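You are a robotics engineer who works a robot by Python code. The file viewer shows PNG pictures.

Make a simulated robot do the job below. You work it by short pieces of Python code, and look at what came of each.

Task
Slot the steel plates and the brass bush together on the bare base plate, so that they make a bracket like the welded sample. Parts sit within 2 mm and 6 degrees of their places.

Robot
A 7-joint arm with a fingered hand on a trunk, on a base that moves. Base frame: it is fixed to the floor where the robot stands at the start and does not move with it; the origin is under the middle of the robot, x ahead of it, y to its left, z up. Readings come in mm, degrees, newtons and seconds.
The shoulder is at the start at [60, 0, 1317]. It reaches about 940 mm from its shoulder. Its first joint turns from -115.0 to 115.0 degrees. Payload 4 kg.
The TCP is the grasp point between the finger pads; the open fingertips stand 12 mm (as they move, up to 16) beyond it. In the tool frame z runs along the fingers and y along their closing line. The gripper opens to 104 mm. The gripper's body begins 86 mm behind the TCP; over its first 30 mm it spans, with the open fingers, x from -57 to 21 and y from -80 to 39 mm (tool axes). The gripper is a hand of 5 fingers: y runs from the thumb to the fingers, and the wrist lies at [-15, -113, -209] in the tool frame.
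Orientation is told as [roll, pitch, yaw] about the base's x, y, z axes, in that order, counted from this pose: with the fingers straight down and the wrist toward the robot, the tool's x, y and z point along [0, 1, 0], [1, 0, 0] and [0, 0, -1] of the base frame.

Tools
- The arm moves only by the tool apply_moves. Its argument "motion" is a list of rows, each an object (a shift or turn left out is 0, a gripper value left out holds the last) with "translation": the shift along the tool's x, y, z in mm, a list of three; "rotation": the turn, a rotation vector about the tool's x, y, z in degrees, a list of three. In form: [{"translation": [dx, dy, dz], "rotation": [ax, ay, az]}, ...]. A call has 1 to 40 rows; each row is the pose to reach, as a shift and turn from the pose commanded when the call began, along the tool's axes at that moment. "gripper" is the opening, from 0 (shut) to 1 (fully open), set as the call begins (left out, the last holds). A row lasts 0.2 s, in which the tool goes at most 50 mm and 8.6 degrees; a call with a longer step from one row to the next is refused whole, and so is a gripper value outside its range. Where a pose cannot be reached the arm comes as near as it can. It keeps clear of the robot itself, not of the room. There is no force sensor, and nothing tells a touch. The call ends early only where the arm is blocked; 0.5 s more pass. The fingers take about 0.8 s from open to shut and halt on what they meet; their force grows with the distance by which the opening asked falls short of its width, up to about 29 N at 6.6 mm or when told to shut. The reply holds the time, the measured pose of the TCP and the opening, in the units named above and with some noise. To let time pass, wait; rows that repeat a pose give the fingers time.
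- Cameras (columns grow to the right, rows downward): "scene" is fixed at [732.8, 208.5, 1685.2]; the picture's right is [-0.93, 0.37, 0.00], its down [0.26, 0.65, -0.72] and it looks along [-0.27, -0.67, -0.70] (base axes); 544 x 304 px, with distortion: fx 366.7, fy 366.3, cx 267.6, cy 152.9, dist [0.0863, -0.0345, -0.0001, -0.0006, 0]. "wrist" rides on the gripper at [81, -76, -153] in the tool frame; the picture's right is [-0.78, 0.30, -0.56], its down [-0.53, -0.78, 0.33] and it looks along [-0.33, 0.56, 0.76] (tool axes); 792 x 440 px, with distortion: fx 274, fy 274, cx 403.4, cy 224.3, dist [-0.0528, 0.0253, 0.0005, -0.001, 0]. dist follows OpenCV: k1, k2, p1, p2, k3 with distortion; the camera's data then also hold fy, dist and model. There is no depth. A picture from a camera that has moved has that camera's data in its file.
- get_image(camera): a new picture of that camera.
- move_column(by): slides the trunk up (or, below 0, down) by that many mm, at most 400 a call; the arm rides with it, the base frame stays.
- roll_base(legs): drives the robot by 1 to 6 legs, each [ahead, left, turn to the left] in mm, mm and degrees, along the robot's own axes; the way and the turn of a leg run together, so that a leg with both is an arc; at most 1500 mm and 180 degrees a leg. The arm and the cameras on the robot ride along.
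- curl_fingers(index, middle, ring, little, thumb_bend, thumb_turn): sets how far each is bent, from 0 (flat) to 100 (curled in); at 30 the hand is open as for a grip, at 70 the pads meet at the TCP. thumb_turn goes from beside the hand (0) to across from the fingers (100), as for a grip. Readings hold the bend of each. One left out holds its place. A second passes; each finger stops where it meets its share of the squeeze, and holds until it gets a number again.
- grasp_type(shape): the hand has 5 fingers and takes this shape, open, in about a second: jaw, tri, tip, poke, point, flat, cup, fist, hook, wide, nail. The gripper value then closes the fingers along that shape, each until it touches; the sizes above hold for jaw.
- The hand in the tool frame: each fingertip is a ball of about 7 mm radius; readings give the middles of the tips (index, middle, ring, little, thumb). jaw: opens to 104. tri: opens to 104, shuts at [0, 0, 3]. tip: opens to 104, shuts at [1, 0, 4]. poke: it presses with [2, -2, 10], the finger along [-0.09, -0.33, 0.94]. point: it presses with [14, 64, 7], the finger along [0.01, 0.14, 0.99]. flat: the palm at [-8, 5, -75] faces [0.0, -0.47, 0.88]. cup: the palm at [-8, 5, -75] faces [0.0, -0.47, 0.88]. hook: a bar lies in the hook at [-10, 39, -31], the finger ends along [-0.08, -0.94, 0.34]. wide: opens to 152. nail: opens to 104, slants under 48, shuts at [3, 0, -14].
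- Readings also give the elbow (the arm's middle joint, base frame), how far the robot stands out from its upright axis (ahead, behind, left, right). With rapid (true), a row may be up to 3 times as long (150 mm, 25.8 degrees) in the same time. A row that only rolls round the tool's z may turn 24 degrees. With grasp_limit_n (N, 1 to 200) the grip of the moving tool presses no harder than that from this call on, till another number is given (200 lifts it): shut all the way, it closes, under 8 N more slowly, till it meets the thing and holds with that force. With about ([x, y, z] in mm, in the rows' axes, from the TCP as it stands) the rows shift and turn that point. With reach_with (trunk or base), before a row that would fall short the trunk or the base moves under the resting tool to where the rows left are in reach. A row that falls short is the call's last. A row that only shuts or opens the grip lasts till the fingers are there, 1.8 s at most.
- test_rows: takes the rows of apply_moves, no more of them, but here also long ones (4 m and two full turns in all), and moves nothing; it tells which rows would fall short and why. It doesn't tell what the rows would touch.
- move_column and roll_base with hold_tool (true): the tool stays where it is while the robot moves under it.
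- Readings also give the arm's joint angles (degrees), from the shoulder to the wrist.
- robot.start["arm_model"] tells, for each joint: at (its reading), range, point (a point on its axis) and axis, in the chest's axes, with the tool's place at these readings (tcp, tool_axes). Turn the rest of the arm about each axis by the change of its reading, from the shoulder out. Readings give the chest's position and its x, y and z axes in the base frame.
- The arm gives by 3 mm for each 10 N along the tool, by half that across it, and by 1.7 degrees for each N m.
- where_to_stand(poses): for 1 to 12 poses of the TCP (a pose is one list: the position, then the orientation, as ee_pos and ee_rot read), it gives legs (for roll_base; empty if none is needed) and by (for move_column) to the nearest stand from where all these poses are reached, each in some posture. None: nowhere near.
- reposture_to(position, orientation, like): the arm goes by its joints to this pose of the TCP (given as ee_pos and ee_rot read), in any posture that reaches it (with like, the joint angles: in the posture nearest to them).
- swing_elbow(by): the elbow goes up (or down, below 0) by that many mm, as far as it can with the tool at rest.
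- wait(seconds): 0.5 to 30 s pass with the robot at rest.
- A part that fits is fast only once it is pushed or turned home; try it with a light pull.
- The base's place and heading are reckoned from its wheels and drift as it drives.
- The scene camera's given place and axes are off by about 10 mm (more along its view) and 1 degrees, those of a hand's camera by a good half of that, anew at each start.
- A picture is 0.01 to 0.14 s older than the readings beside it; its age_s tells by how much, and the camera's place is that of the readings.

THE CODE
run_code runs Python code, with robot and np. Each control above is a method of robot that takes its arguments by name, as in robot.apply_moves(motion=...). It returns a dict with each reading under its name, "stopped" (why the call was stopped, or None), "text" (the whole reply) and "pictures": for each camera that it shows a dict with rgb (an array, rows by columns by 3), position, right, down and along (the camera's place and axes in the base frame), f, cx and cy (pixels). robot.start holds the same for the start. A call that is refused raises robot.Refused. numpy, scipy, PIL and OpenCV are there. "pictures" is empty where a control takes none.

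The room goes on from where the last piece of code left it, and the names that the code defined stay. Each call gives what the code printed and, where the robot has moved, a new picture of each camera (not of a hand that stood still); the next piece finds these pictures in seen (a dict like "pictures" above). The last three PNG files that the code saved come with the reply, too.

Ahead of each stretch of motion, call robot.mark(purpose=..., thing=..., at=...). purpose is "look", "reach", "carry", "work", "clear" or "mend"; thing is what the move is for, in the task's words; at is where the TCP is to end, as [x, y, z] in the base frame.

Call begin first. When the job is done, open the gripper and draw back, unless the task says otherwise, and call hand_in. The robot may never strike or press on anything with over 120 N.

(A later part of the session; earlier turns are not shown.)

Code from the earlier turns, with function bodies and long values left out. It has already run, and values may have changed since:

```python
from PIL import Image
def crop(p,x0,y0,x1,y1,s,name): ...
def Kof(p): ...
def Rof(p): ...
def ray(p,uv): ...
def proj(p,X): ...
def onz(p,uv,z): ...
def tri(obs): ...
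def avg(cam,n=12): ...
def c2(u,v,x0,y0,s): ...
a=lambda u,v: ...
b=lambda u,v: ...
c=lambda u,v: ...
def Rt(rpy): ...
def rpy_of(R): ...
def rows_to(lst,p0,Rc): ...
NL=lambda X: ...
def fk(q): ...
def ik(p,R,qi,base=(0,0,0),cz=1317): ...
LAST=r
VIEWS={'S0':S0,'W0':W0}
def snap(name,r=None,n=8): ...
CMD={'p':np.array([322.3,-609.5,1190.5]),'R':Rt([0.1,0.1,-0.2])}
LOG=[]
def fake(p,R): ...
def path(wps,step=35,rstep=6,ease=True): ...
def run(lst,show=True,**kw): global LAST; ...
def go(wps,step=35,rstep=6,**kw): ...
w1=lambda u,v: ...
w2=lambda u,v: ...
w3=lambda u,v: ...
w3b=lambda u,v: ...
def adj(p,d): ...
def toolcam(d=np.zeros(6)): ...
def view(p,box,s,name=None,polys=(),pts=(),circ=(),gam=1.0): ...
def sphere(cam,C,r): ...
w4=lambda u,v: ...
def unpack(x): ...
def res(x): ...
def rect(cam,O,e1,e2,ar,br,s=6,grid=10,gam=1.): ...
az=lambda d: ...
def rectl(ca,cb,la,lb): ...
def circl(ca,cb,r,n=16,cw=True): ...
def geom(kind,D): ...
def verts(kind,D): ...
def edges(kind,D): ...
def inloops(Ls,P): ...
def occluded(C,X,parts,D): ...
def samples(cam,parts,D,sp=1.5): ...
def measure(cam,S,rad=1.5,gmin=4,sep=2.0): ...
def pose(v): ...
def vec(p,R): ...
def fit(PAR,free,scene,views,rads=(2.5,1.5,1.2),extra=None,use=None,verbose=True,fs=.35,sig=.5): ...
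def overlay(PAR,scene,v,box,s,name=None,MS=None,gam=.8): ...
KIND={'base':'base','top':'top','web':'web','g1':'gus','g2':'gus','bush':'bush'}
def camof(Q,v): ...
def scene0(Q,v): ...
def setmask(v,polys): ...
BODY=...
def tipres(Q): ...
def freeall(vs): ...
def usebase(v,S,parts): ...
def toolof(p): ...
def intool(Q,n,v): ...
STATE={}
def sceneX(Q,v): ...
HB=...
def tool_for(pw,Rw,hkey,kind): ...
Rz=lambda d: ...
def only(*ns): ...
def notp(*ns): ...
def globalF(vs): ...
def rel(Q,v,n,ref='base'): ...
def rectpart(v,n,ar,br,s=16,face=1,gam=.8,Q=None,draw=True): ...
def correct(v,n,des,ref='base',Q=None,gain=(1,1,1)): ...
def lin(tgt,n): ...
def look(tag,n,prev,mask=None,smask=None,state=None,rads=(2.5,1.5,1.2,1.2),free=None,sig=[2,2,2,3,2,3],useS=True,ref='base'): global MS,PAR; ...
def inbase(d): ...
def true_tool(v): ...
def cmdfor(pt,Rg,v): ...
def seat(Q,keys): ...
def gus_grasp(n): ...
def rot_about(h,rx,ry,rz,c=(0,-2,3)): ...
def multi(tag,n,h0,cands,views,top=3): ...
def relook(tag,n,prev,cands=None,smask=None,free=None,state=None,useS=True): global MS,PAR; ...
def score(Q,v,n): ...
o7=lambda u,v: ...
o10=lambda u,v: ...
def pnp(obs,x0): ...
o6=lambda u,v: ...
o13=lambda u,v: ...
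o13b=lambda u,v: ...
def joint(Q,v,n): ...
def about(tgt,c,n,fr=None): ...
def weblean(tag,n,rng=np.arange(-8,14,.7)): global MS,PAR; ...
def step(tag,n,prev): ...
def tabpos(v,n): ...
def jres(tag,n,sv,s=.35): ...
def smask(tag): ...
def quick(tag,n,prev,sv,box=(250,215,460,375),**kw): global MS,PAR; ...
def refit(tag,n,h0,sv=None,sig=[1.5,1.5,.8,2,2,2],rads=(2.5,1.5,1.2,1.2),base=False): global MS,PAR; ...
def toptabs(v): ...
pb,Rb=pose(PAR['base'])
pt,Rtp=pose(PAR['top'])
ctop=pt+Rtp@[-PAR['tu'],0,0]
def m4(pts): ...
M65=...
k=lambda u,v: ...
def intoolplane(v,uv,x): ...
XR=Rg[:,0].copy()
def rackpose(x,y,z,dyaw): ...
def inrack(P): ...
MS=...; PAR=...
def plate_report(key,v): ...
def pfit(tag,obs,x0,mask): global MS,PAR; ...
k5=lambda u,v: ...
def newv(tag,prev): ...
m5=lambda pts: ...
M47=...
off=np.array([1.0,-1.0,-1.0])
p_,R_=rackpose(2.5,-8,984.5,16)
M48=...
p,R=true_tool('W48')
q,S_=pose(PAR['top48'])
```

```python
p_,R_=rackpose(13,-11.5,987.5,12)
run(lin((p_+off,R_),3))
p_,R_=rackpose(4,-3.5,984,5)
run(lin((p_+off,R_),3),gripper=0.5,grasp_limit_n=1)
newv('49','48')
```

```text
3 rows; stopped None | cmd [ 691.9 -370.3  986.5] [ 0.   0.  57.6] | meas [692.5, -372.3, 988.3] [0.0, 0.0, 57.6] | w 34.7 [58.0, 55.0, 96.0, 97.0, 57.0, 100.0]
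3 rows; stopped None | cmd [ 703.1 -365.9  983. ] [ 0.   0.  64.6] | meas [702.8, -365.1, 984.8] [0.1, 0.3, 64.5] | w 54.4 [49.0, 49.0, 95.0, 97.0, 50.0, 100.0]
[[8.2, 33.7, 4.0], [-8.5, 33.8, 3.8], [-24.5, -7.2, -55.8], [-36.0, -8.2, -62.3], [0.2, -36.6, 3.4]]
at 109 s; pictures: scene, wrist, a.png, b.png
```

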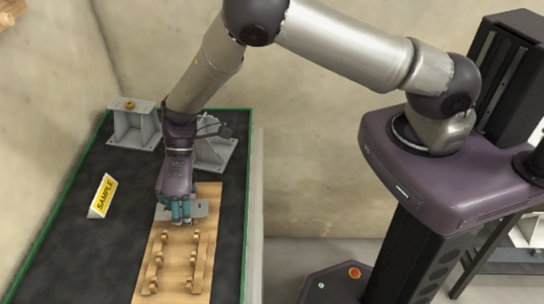

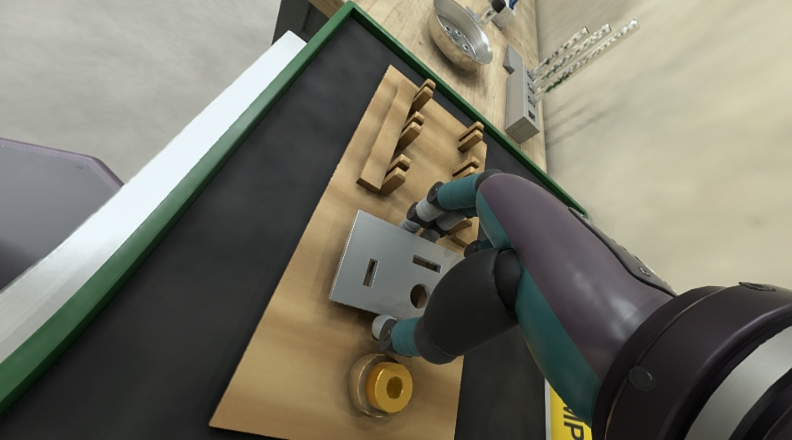

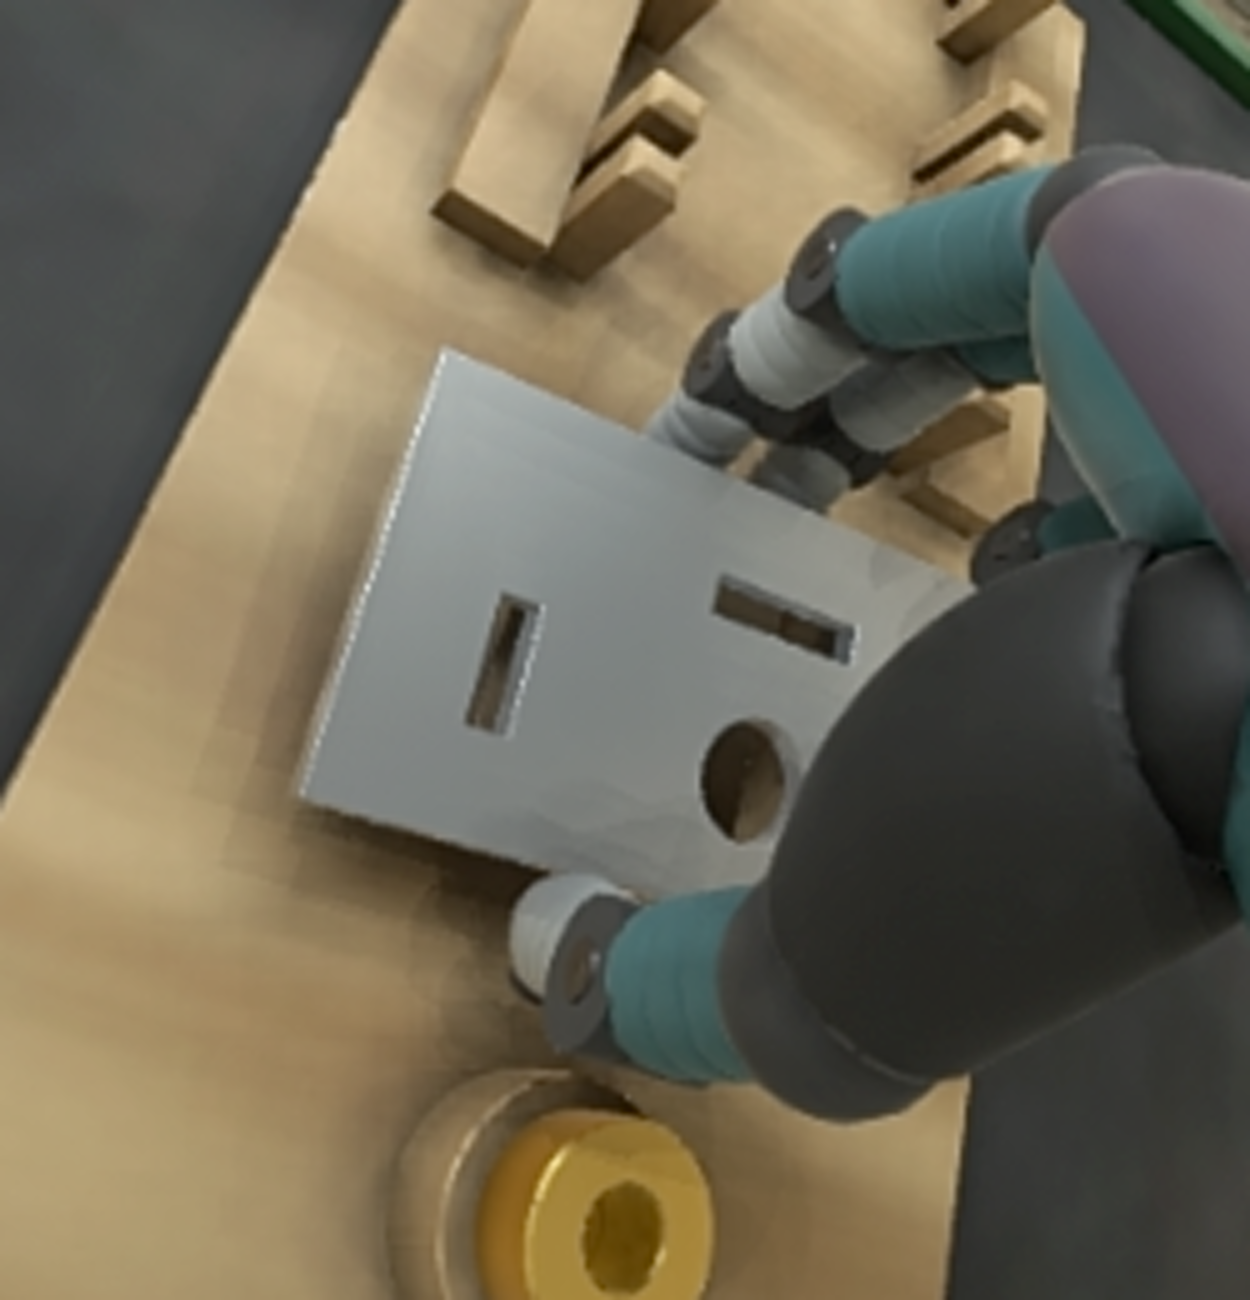

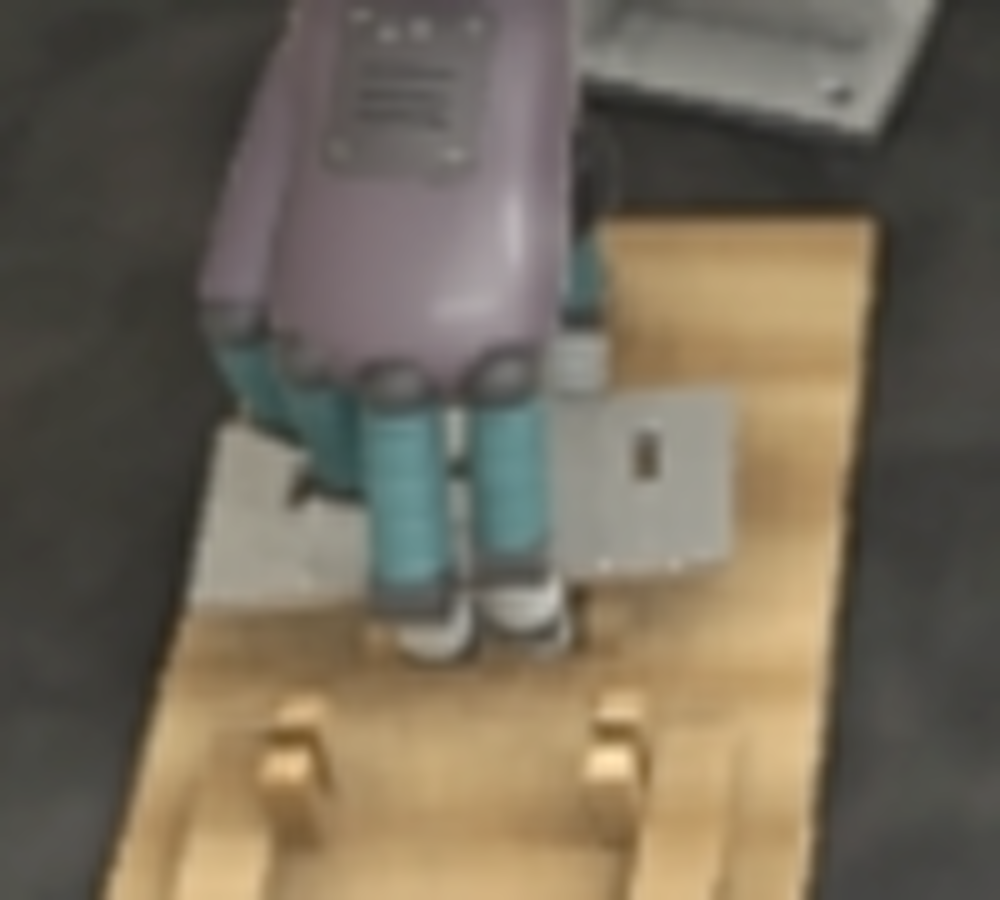

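```python
M49=[m5([(640,425),(690,320),(790,230),(850,195),(1040,160),(1250,150),(1250,1100),(950,1100),(850,1135),(700,1100),(540,1060),(495,950),(520,870),(600,865),(750,880),(780,760),(860,660),(960,590),(960,540),(880,490),(830,520),(740,480)]),BODY]
pfit('49',[([16.9,60.15,5],k5(446,350)),([-40.94,60.15,5],k5(303,793)),([-22.97,0,5],k5(750,782)),([-18.96,40.13,5],k5(505,665)),([0,0,5],k5(785,620))],PAR['top']+[0,0,4,0,-10,5],M49)
overlay(PAR,sceneX,'W49',(270,140,520,400),5,'a.png',MS)
p,R=true_tool('W49');print([inrack(p+R@np.array(t_)).round(1) for t_ in LAST['fingertips']])
q,S_=pose(PAR['top49'])
for l in ([16.9,0,2.5],[-41,0,2.5],[-12,0,2.5]): print(l,'tool',(R.T@(q+S_@l-p)).round(1))
```

```text
[ 0.1  0.  -0.2  0.2  0.2 -0.4  0.1 -0.2 -0.1  0.4]
W49 420 med 0.14; 

top49 [ 719.62 -356.89  984.2    -0.69   -8.49   75.71] [0.33 0.17 0.62 0.23 0.33 0.14]
dW49 [ 0.36  0.37  0.55 -0.01  0.02 -0.01] [0.36 0.44 0.57 0.11 0.11 0.12]
tcp [  3.4  -3.8 983.4]
[16.9, 60, 0] [ 51.9  20.5 986. ]
[16.9, -60, 0] [-67.5  33.1 987.4]
[-41, 60, 0] [ 45.7 -36.5 977.4]
[-41, 25, 0] [ 10.9 -32.8 977.9]
[-41, -25, 0] [-38.8 -27.5 978.4]
[-41, -60, 0] [-73.6 -23.9 978.9]
[-12, 0, 2.5] [-10.9  -2.  984.9]
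[array([  8.6,  30.4, 979.1]), array([ -8. ,  29. , 979.3]), array([ -20.4,  -12.8, 1039.2]), array([ -31.8,  -14.7, 1045.7]), array([  6.9, -40.3, 980.2])]
[16.9, 0, 2.5] tool [-8.5 31.1 -6.1]
[-41, 0, 2.5] tool [-19.7 -25.    2.9]
[-12, 0, 2.5] tool [-14.1   3.1  -1.6]
at 109 s; pictures: a.png
```

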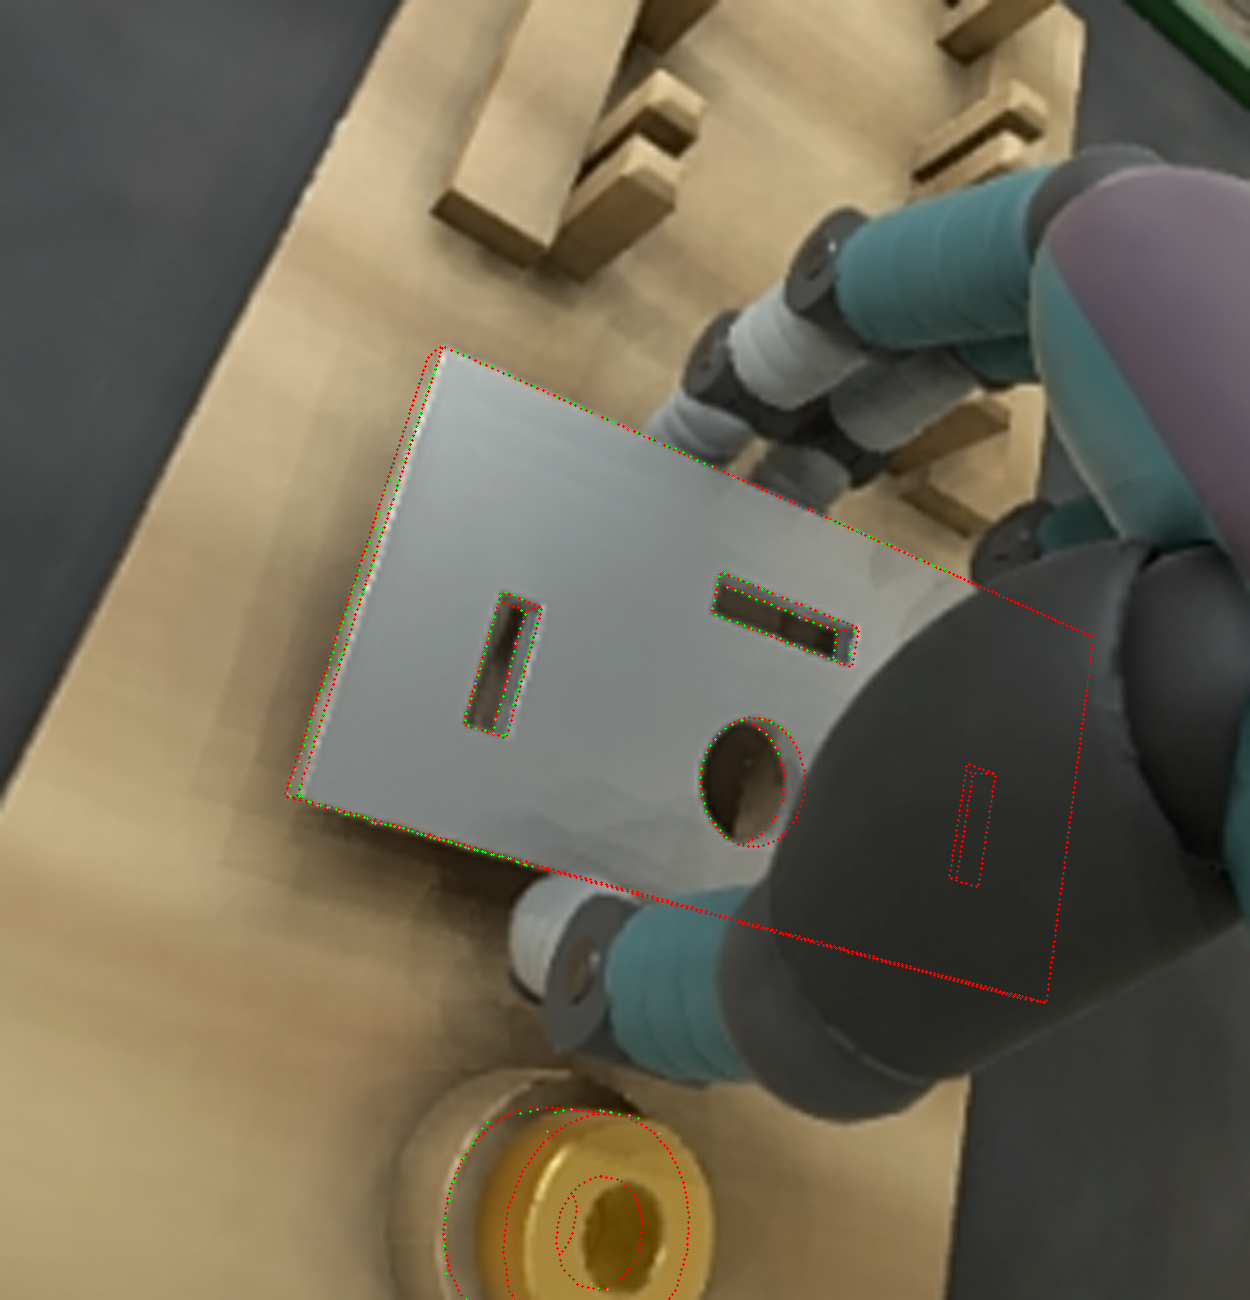

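```python
PAR['bush2']=PAR['bush']+np.r_[-3*XR,0,0,0];STATE['49']['bush']='bush2';PAR['dW49']=np.array([0,.3,.4,0,0,0.])
PAR,MS=fit(PAR,{'top49':(None,[3,3,3,5,5,5]),'bush2':(None,[3,3,.05,0,0,0]),'dW49':(None,[.5,.5,.8,.08,.08,.08])},sceneX,['W49','S49'],rads=(2.5,1.5,1.2),use=only('top','bush'))
plate_report('top49','W49');print('bush',inrack(PAR['bush'][:3]).round(1),inrack(PAR['bush2'][:3]).round(1))
ims=[]
for v in('W44','W45','W47','W49'):
    cam=camof(PAR,v);O=ctop.copy();O[2]=965
    ims.append(rect(cam,O,-Rtp[:,1],Rtp[:,0],(-80,80),(-110,200),s=2.5,gam=.8))
Image.fromarray(np.hstack(ims)).save('a.png')
ims=[]
for v in('S42','S49'):
    cam=camof(PAR,v);O=ctop.copy();O[2]=965
    ims.append(rect(cam,O,-Rtp[:,1],Rtp[:,0],(-90,90),(-120,240),s=2.5,gam=.8))
Image.fromarray(np.hstack(ims)).save('b.png')
overlay(PAR,sceneX,'W49',(310,190,470,420),5,'c.png',MS)
```

```text
W49 507 med 0.16; S49 47 med 0.10; 

top49 [ 720.16 -356.69  983.52   -0.68   -8.55   75.73] [0.25 0.47 0.41 0.2  0.31 0.11]
bush2 [ 685.74 -429.52  978.67    0.      0.      0.  ] [0.32 0.47 0.05]
dW49 [ 0.41  0.5   1.38 -0.01  0.03 -0.01] [0.31 0.43 0.4  0.08 0.07 0.08]
tcp [  3.   -3.5 982.7]
[16.9, 60, 0] [ 51.4  20.8 985.3]
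[16.9, -60, 0] [-67.9  33.5 986.7]
[-41, 60, 0] [ 45.3 -36.1 976.7]
[-41, 25, 0] [ 10.5 -32.4 977.1]
[-41, -25, 0] [-39.2 -27.2 977.7]
[-41, -60, 0] [-74.  -23.5 978.1]
[-12, 0, 2.5] [-11.3  -1.7 984.2]
bush [  0.1 -70.2 978.7] [ -3.2 -69.7 978.7]
at 109 s; pictures: a.png, b.png, c.png
```

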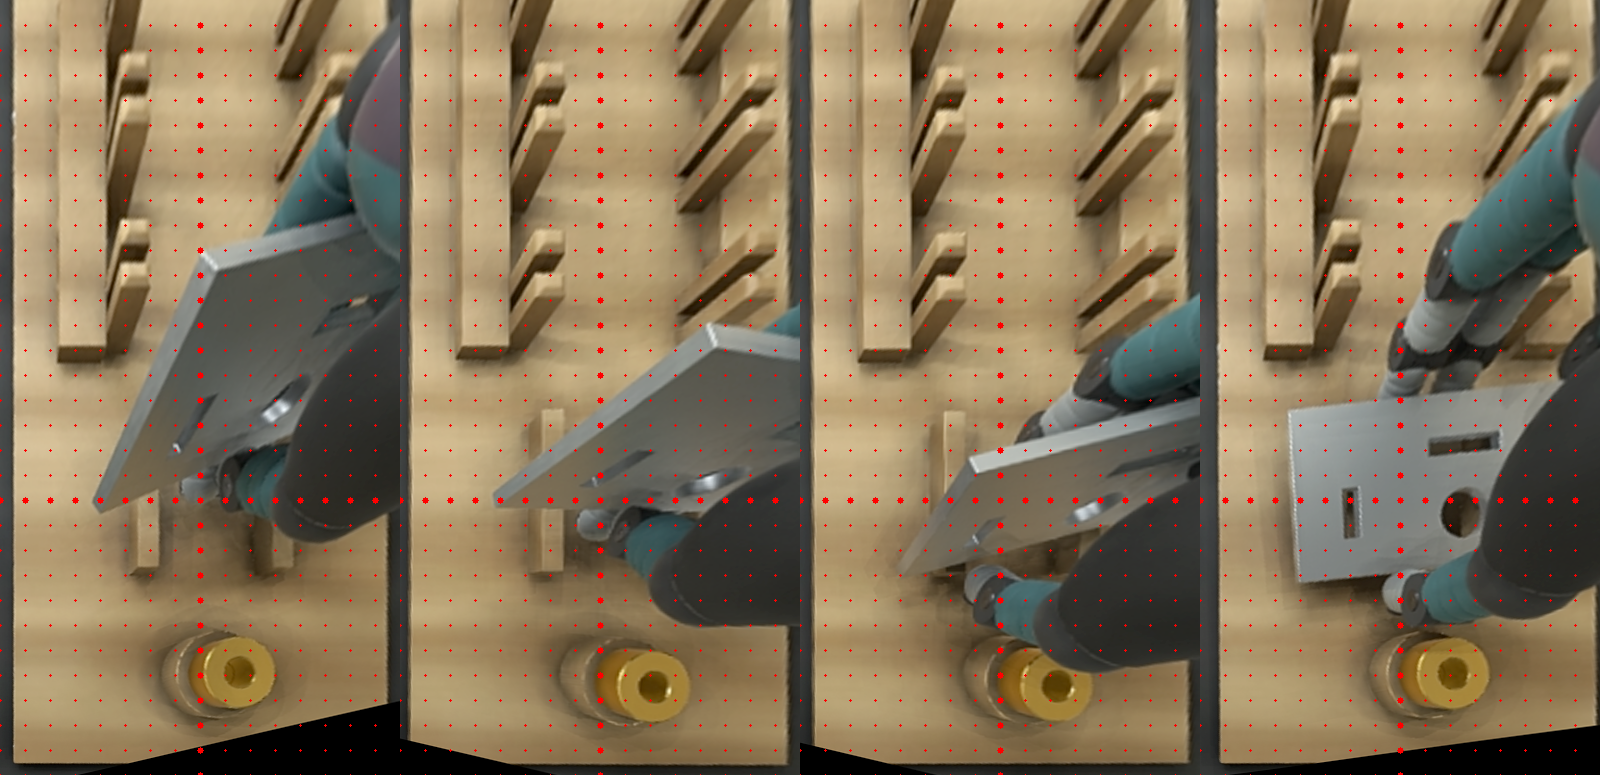

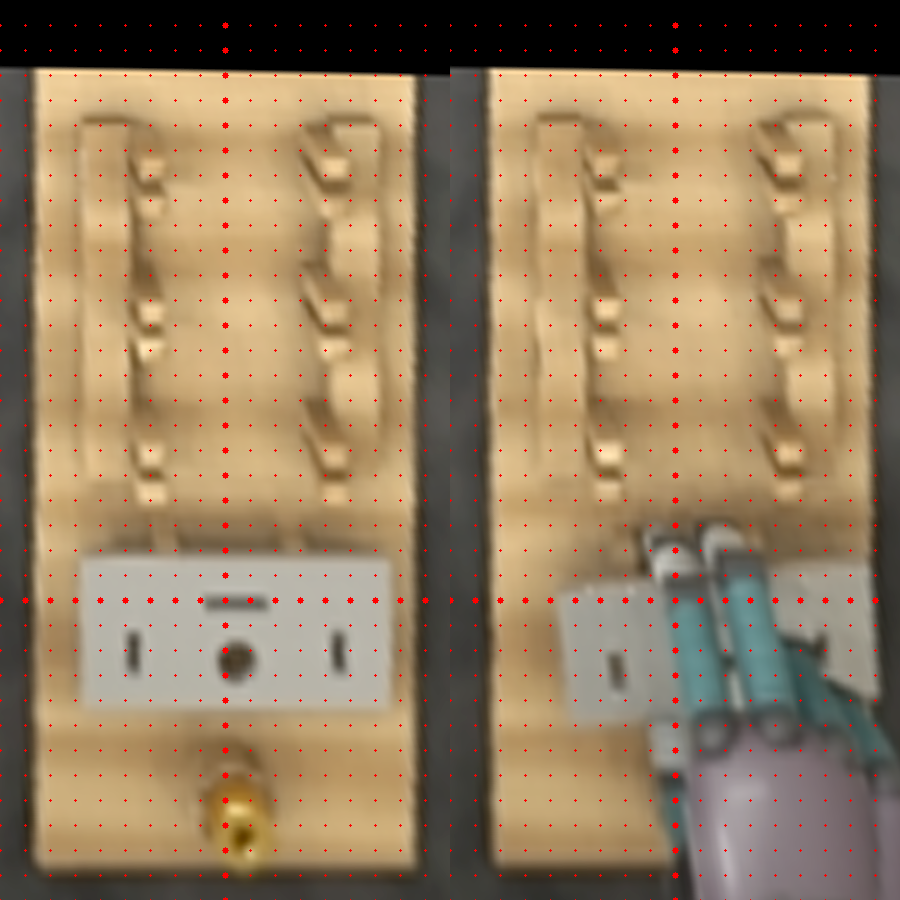

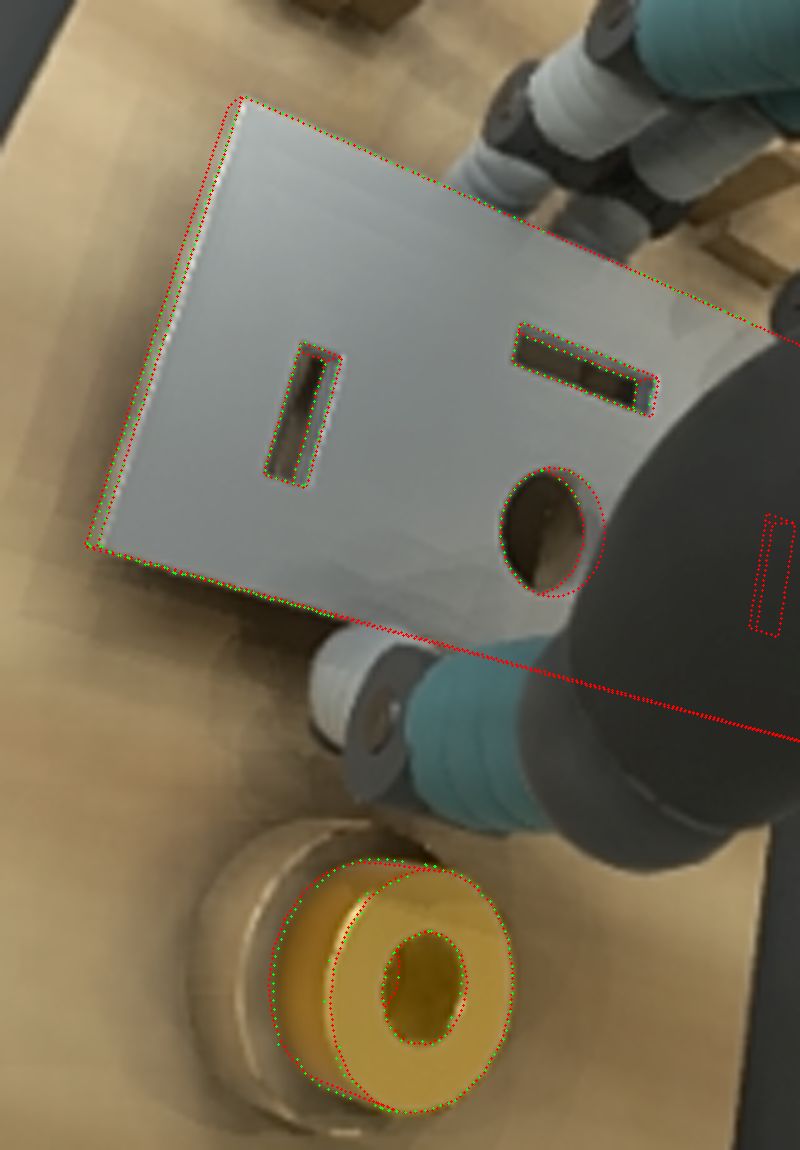

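```python
off=CMD['p']-true_tool('W49')[0];print(off.round(2))
p1,R1=rackpose(2,-2.3,982.7,3);p2,R2=rackpose(-11.3,-1.3,982.7,-6.1)
run([(p1+off,R1)]+[((p1+(p2-p1)*f_)+off,Rt([0,0,66.57+9.1*f_])) for f_ in(.3,.7,1.)],gripper=0.645)
newv('50','49');STATE['50']['bush']='bush2';setmask('W50',M65)
PAR['top50']=np.r_[PAR['top49'][:2],977.45,0,0,75.7];PAR['dW50']=PAR['dW49'].copy()
overlay(PAR,sceneX,'W50',(270,140,520,400),5,'c.png',None)
```

```text
[ 0.08 -0.67  0.29]
4 rows; stopped None | cmd [ 717.3 -368.9  983. ] [ 0.   0.  75.7] | meas [717.3, -368.0, 983.7] [0.2, 0.0, 75.7] | w 66.0 [44.0, 44.0, 95.0, 96.0, 45.0, 99.0]
[[9.4, 41.1, 3.3], [-7.3, 40.4, 2.4], [-24.5, -7.2, -55.8], [-36.7, -8.0, -62.1], [-0.1, -41.7, 1.7]]
at 111 s; pictures: scene, wrist, a.png, b.png, c.png
```

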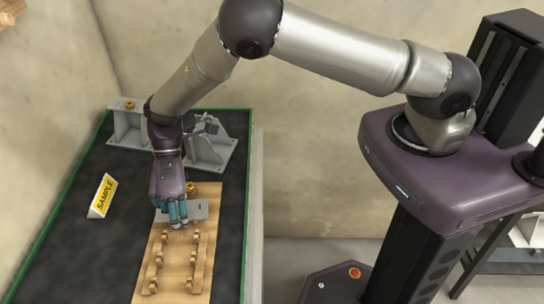

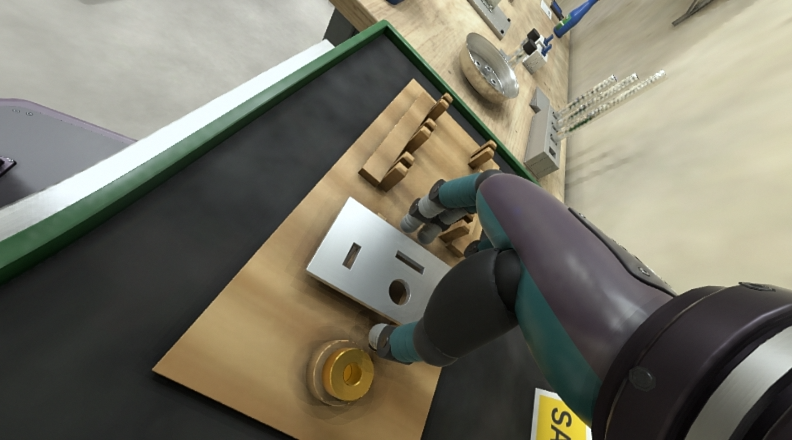

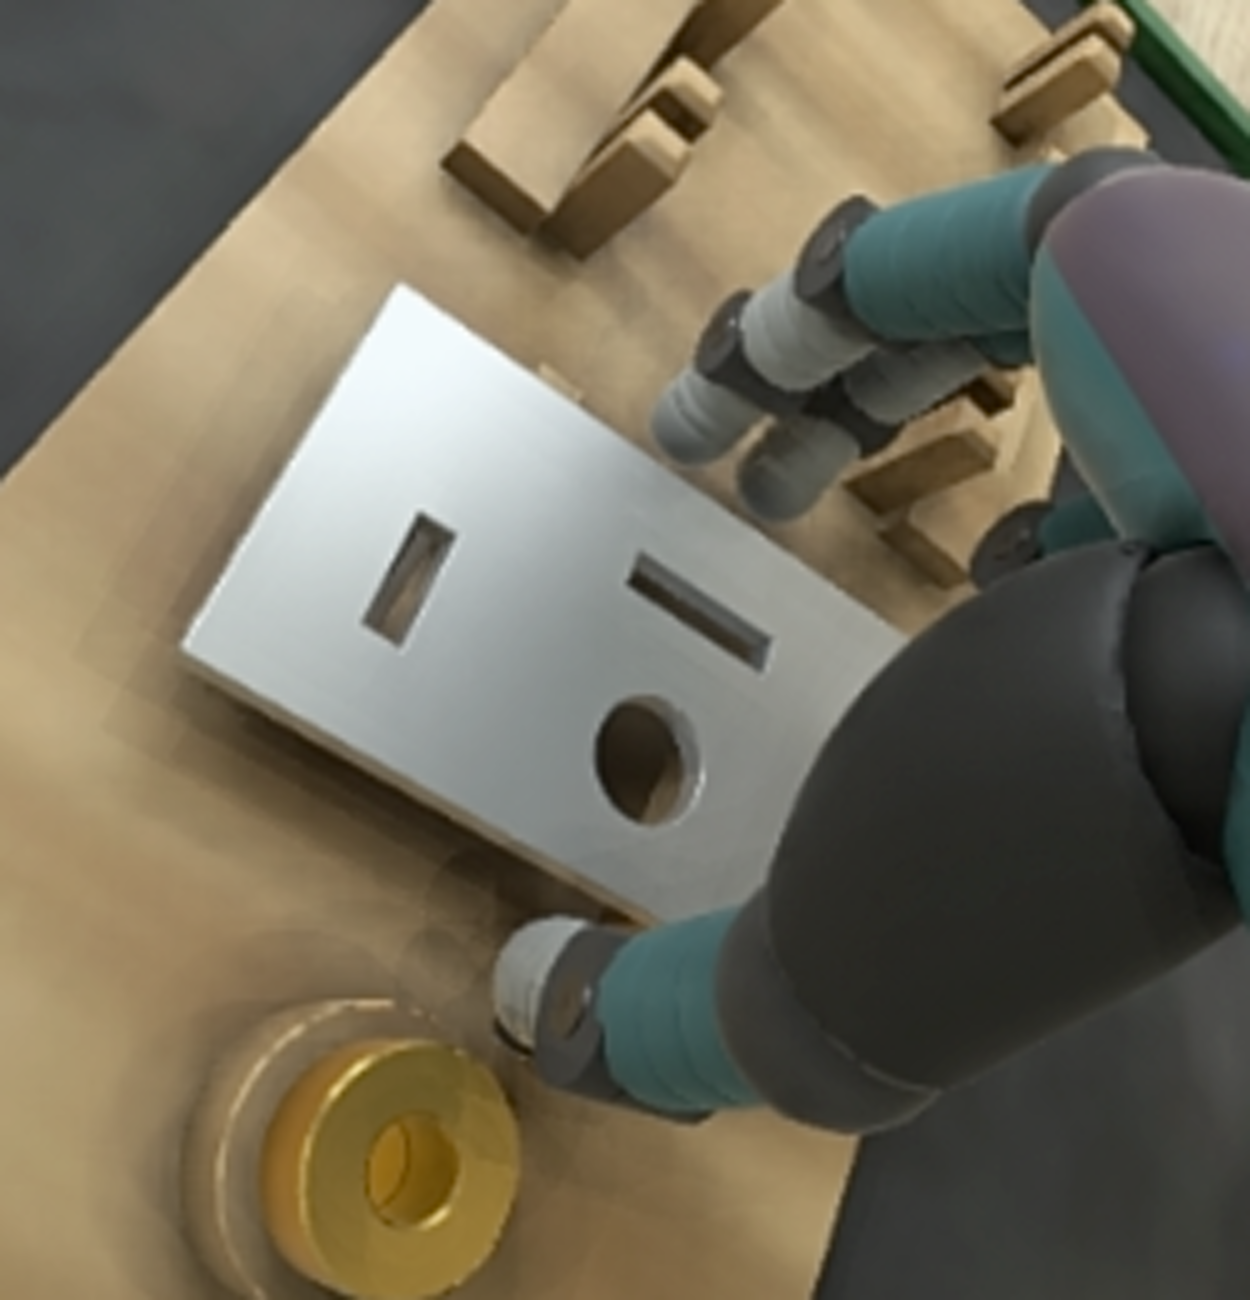

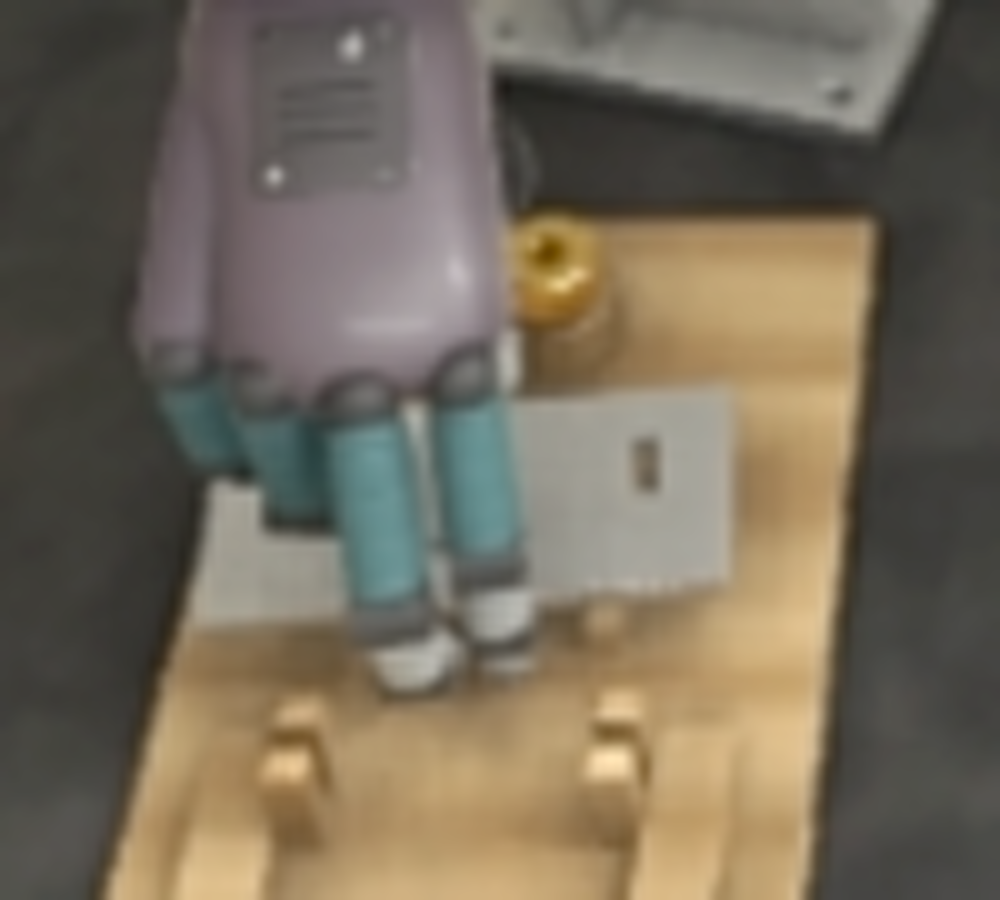

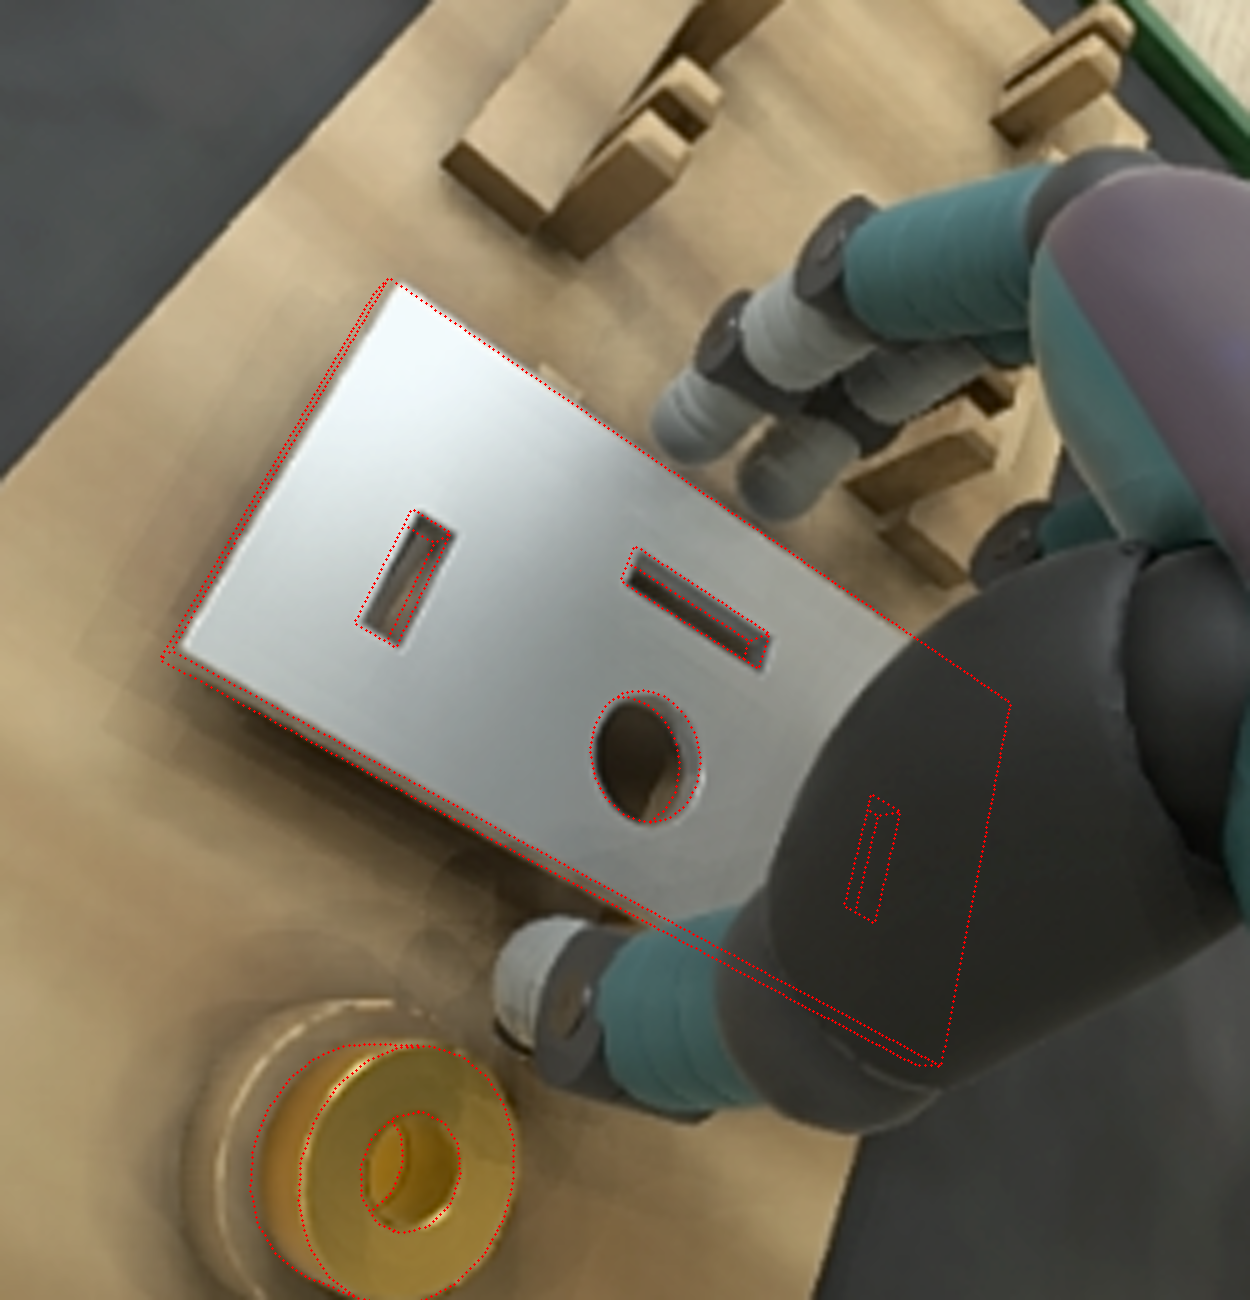

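```python
PAR,MS=fit(PAR,{'top50':(None,[3,3,.02,0,0,3]),'bush2':(None,[1,1,.02,0,0,0]),'dW50':(np.array([0,.3,.5,0,0,0.]),[.5,.5,1,.1,.1,.1])},sceneX,['W50','S50'],rads=(2.5,1.5,1.2),use=only('top','bush'))
p,R=true_tool('W50');q,S_=pose(PAR['top50'])
for l in ([16.9,0,2.5],[-41,0,2.5],[-12,0,2.5]): print(l,'tool',(R.T@(q+S_@l-p)).round(2))
print((R.T@S_).round(3),inrack(p).round(2))
cam=camof(PAR,'W50')
tips=[([8.6,41,3.7],7),([-8.8,41,3.8],7),([0,-42,3.1],8)]
view(VIEWS['W50'],(360,195,460,365),8,'a.png',polys=[sphere(cam,p+R@np.array(t_),r_) for t_,r_ in tips],gam=.7)
T=np.array([l_[2]['fingertips'] for l_ in LOG if l_[2]['bend'][2]<99]);print(T[:,[0,1,4]][:,:,2].mean(0),T[:,[0,1,4]][:,:,2].std(0))
```

```text
W50 534 med 0.09; S50 53 med 0.14; 

top50 [ 720.84 -357.34  977.45    0.      0.     74.95] [0.23 0.4  0.02 0.12]
bush2 [ 686.08 -429.73  978.67    0.      0.      0.  ] [0.25 0.4  0.02]
dW50 [ 0.19  0.5   0.83 -0.01  0.04 -0.  ] [0.29 0.35 0.28 0.08 0.08 0.09]
[16.9, 0, 2.5] tool [-1.8  28.17  2.6 ]
[-41, 0, 2.5] tool [ -1.01 -29.73   2.62]
[-12, 0, 2.5] tool [-1.4  -0.73  2.61]
[[-0.014  1.     0.003]
 [ 1.     0.014 -0.   ]
 [-0.     0.003 -1.   ]] [-10.54  -1.22 982.56]
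[3.836 3.668 2.832] [0.33  0.603 0.685]
at 111 s; pictures: a.png
```

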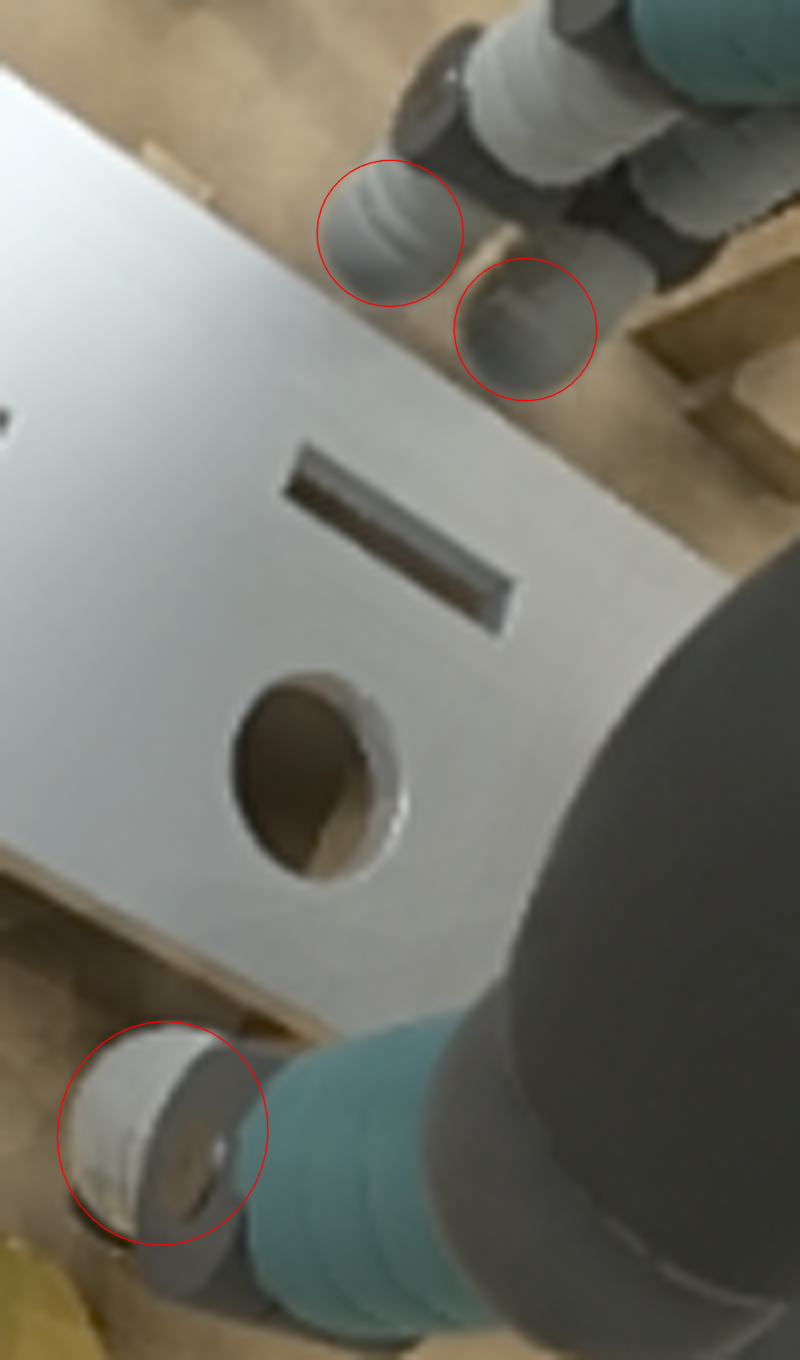

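```python
robot.mark(purpose="reach",thing="top plate",at=CMD['p'].round(1).tolist())
run([(CMD['p'],CMD['R'])],gripper=0.47,grasp_limit_n=7)
M58=[m5([(635,430),(690,320),(790,230),(850,195),(1040,160),(1250,150),(1250,1100),(950,1100),(850,1140),(700,1120),(540,1070),(490,950),(510,865),(600,850),(750,870),(770,760),(860,660),(960,590),(960,540),(880,490),(830,545),(740,545),(700,490)]),BODY]
def hv(tag,prev,n='top',mask=None,ref=None,sig=[2,2,2,3,3,3],show=True,box=(290,180,480,360)):
    """new view with part n in hand"""
    global PAR,MS
    snap(tag);PAR['dW'+tag]=np.array([0,.3,.5,0,0,0.]);STATE[tag]=dict(STATE[prev]);STATE[tag][n]='h_'+tag;smask(tag);setmask('W'+tag,mask or M58)
    PAR['h_'+tag]=PAR['h_'+prev].copy()
    PAR,MS=fit(PAR,{'h_'+tag:(None,sig)},sceneX,['W'+tag],rads=(3,2,1.2,1.2),use=only(n),verbose=False)
    p,R=pose(PAR['h_'+tag]);R=R@HB[KIND[n]]
    print('t',LAST['clock'],'h',PAR['h_'+tag].round(2),'centre',(p+R@[-12,0,2.5]).round(2),'n',len(MS['W'+tag]['r']),np.median(abs(MS['W'+tag]['r'])).round(2),LAST['fingertips'][:2],LAST['fingertips'][4])
    if show: overlay(PAR,sceneX,'W'+tag,box,6,'a.png',MS)
q,S_=intool(PAR,'top50','W50');PAR['h_50']=vec(q,S_@HB['top'].T);print(PAR['h_50'].round(2))
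hv('51','50')
```

```text
1 rows; stopped None | cmd [ 717.3 -368.9  983. ] [ 0.   0.  75.7] | meas [717.2, -368.0, 983.9] [0.2, 0.0, 75.7] | w 53.8 [49.0, 49.0, 99.0, 100.0, 49.0, 100.0]
[-1.57 11.27  5.1  -0.02 -0.16  0.78]
t 112.2 h [-1.39 11.31  5.02  0.15 -0.15  0.94] centre [-1.19 -0.68  2.49] n 339 0.08 [[8.6, 33.1, 3.8], [-7.8, 33.5, 4.1]] [0.1, -34.8, 3.1]
at 112 s; pictures: scene, wrist, a.png
```

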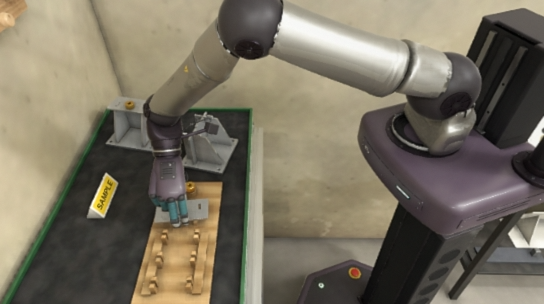

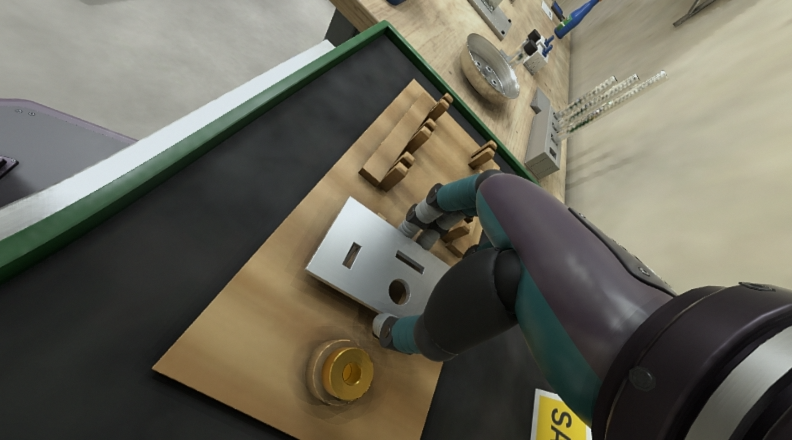

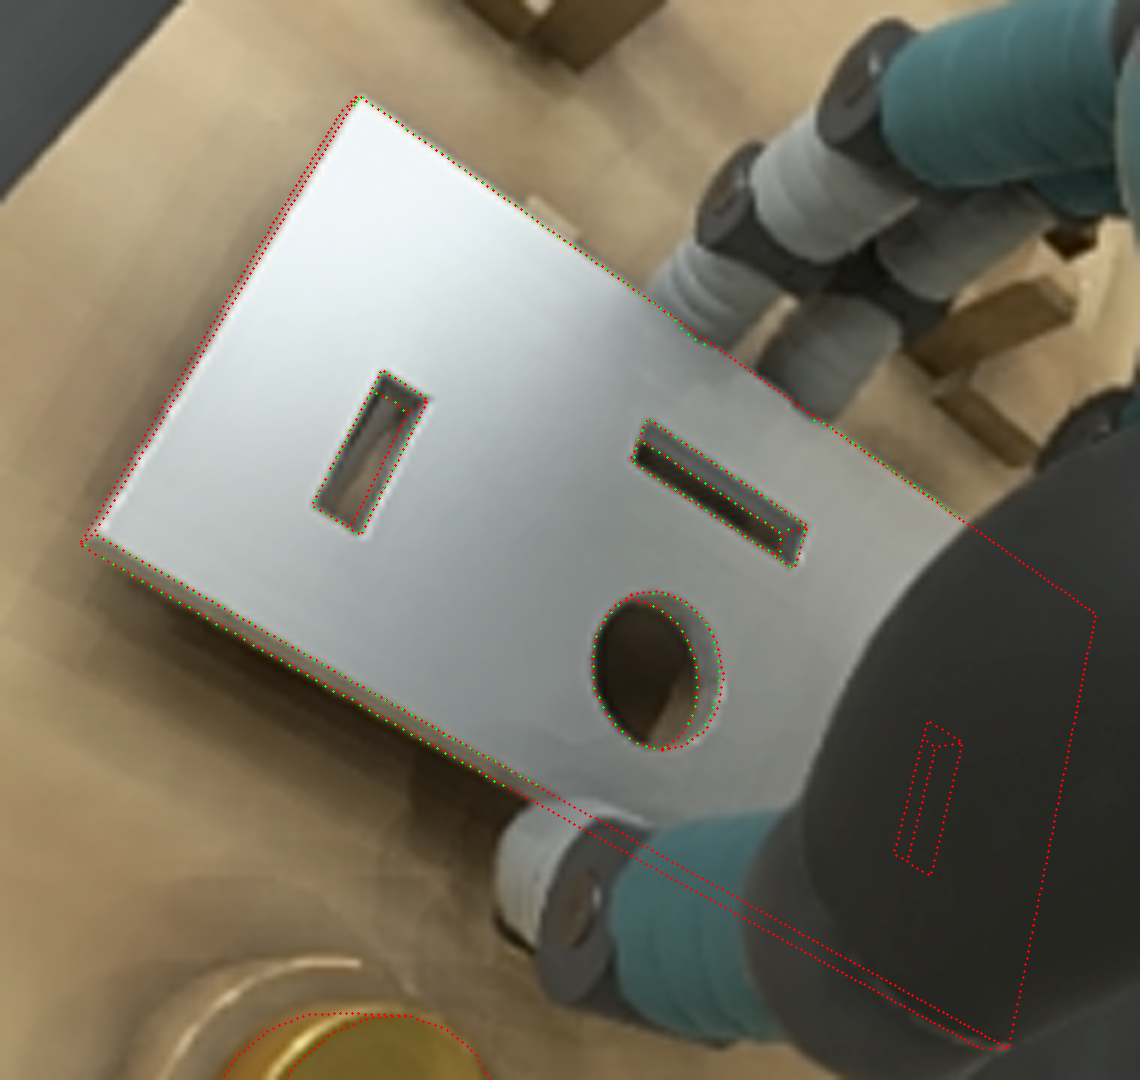

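```python
robot.mark(purpose="carry",thing="top plate",at=(pb+Rb@[-12,0.4,0]+[0,0,95]).round(1).tolist())
pc=CMD['p'].copy()
run([(pc+[0,0,z_],CMD['R']) for z_ in(3,8,12)])
hv('52','51')
```

```text
3 rows; stopped None | cmd [ 717.3 -368.9  995. ] [ 0.   0.  75.7] | meas [716.6, -367.7, 996.2] [0.2, 0.0, 75.8] | w 53.5 [49.0, 49.0, 100.0, 100.0, 49.0, 100.0]
t 113.4 h [-1.55 11.43  5.75  0.07 -0.23  0.41] centre [-1.46 -0.56  3.23] n 344 0.1 [[8.6, 33.1, 3.8], [-7.8, 33.5, 4.1]] [0.1, -34.8, 3.1]
at 113 s; pictures: scene, wrist, a.png
```

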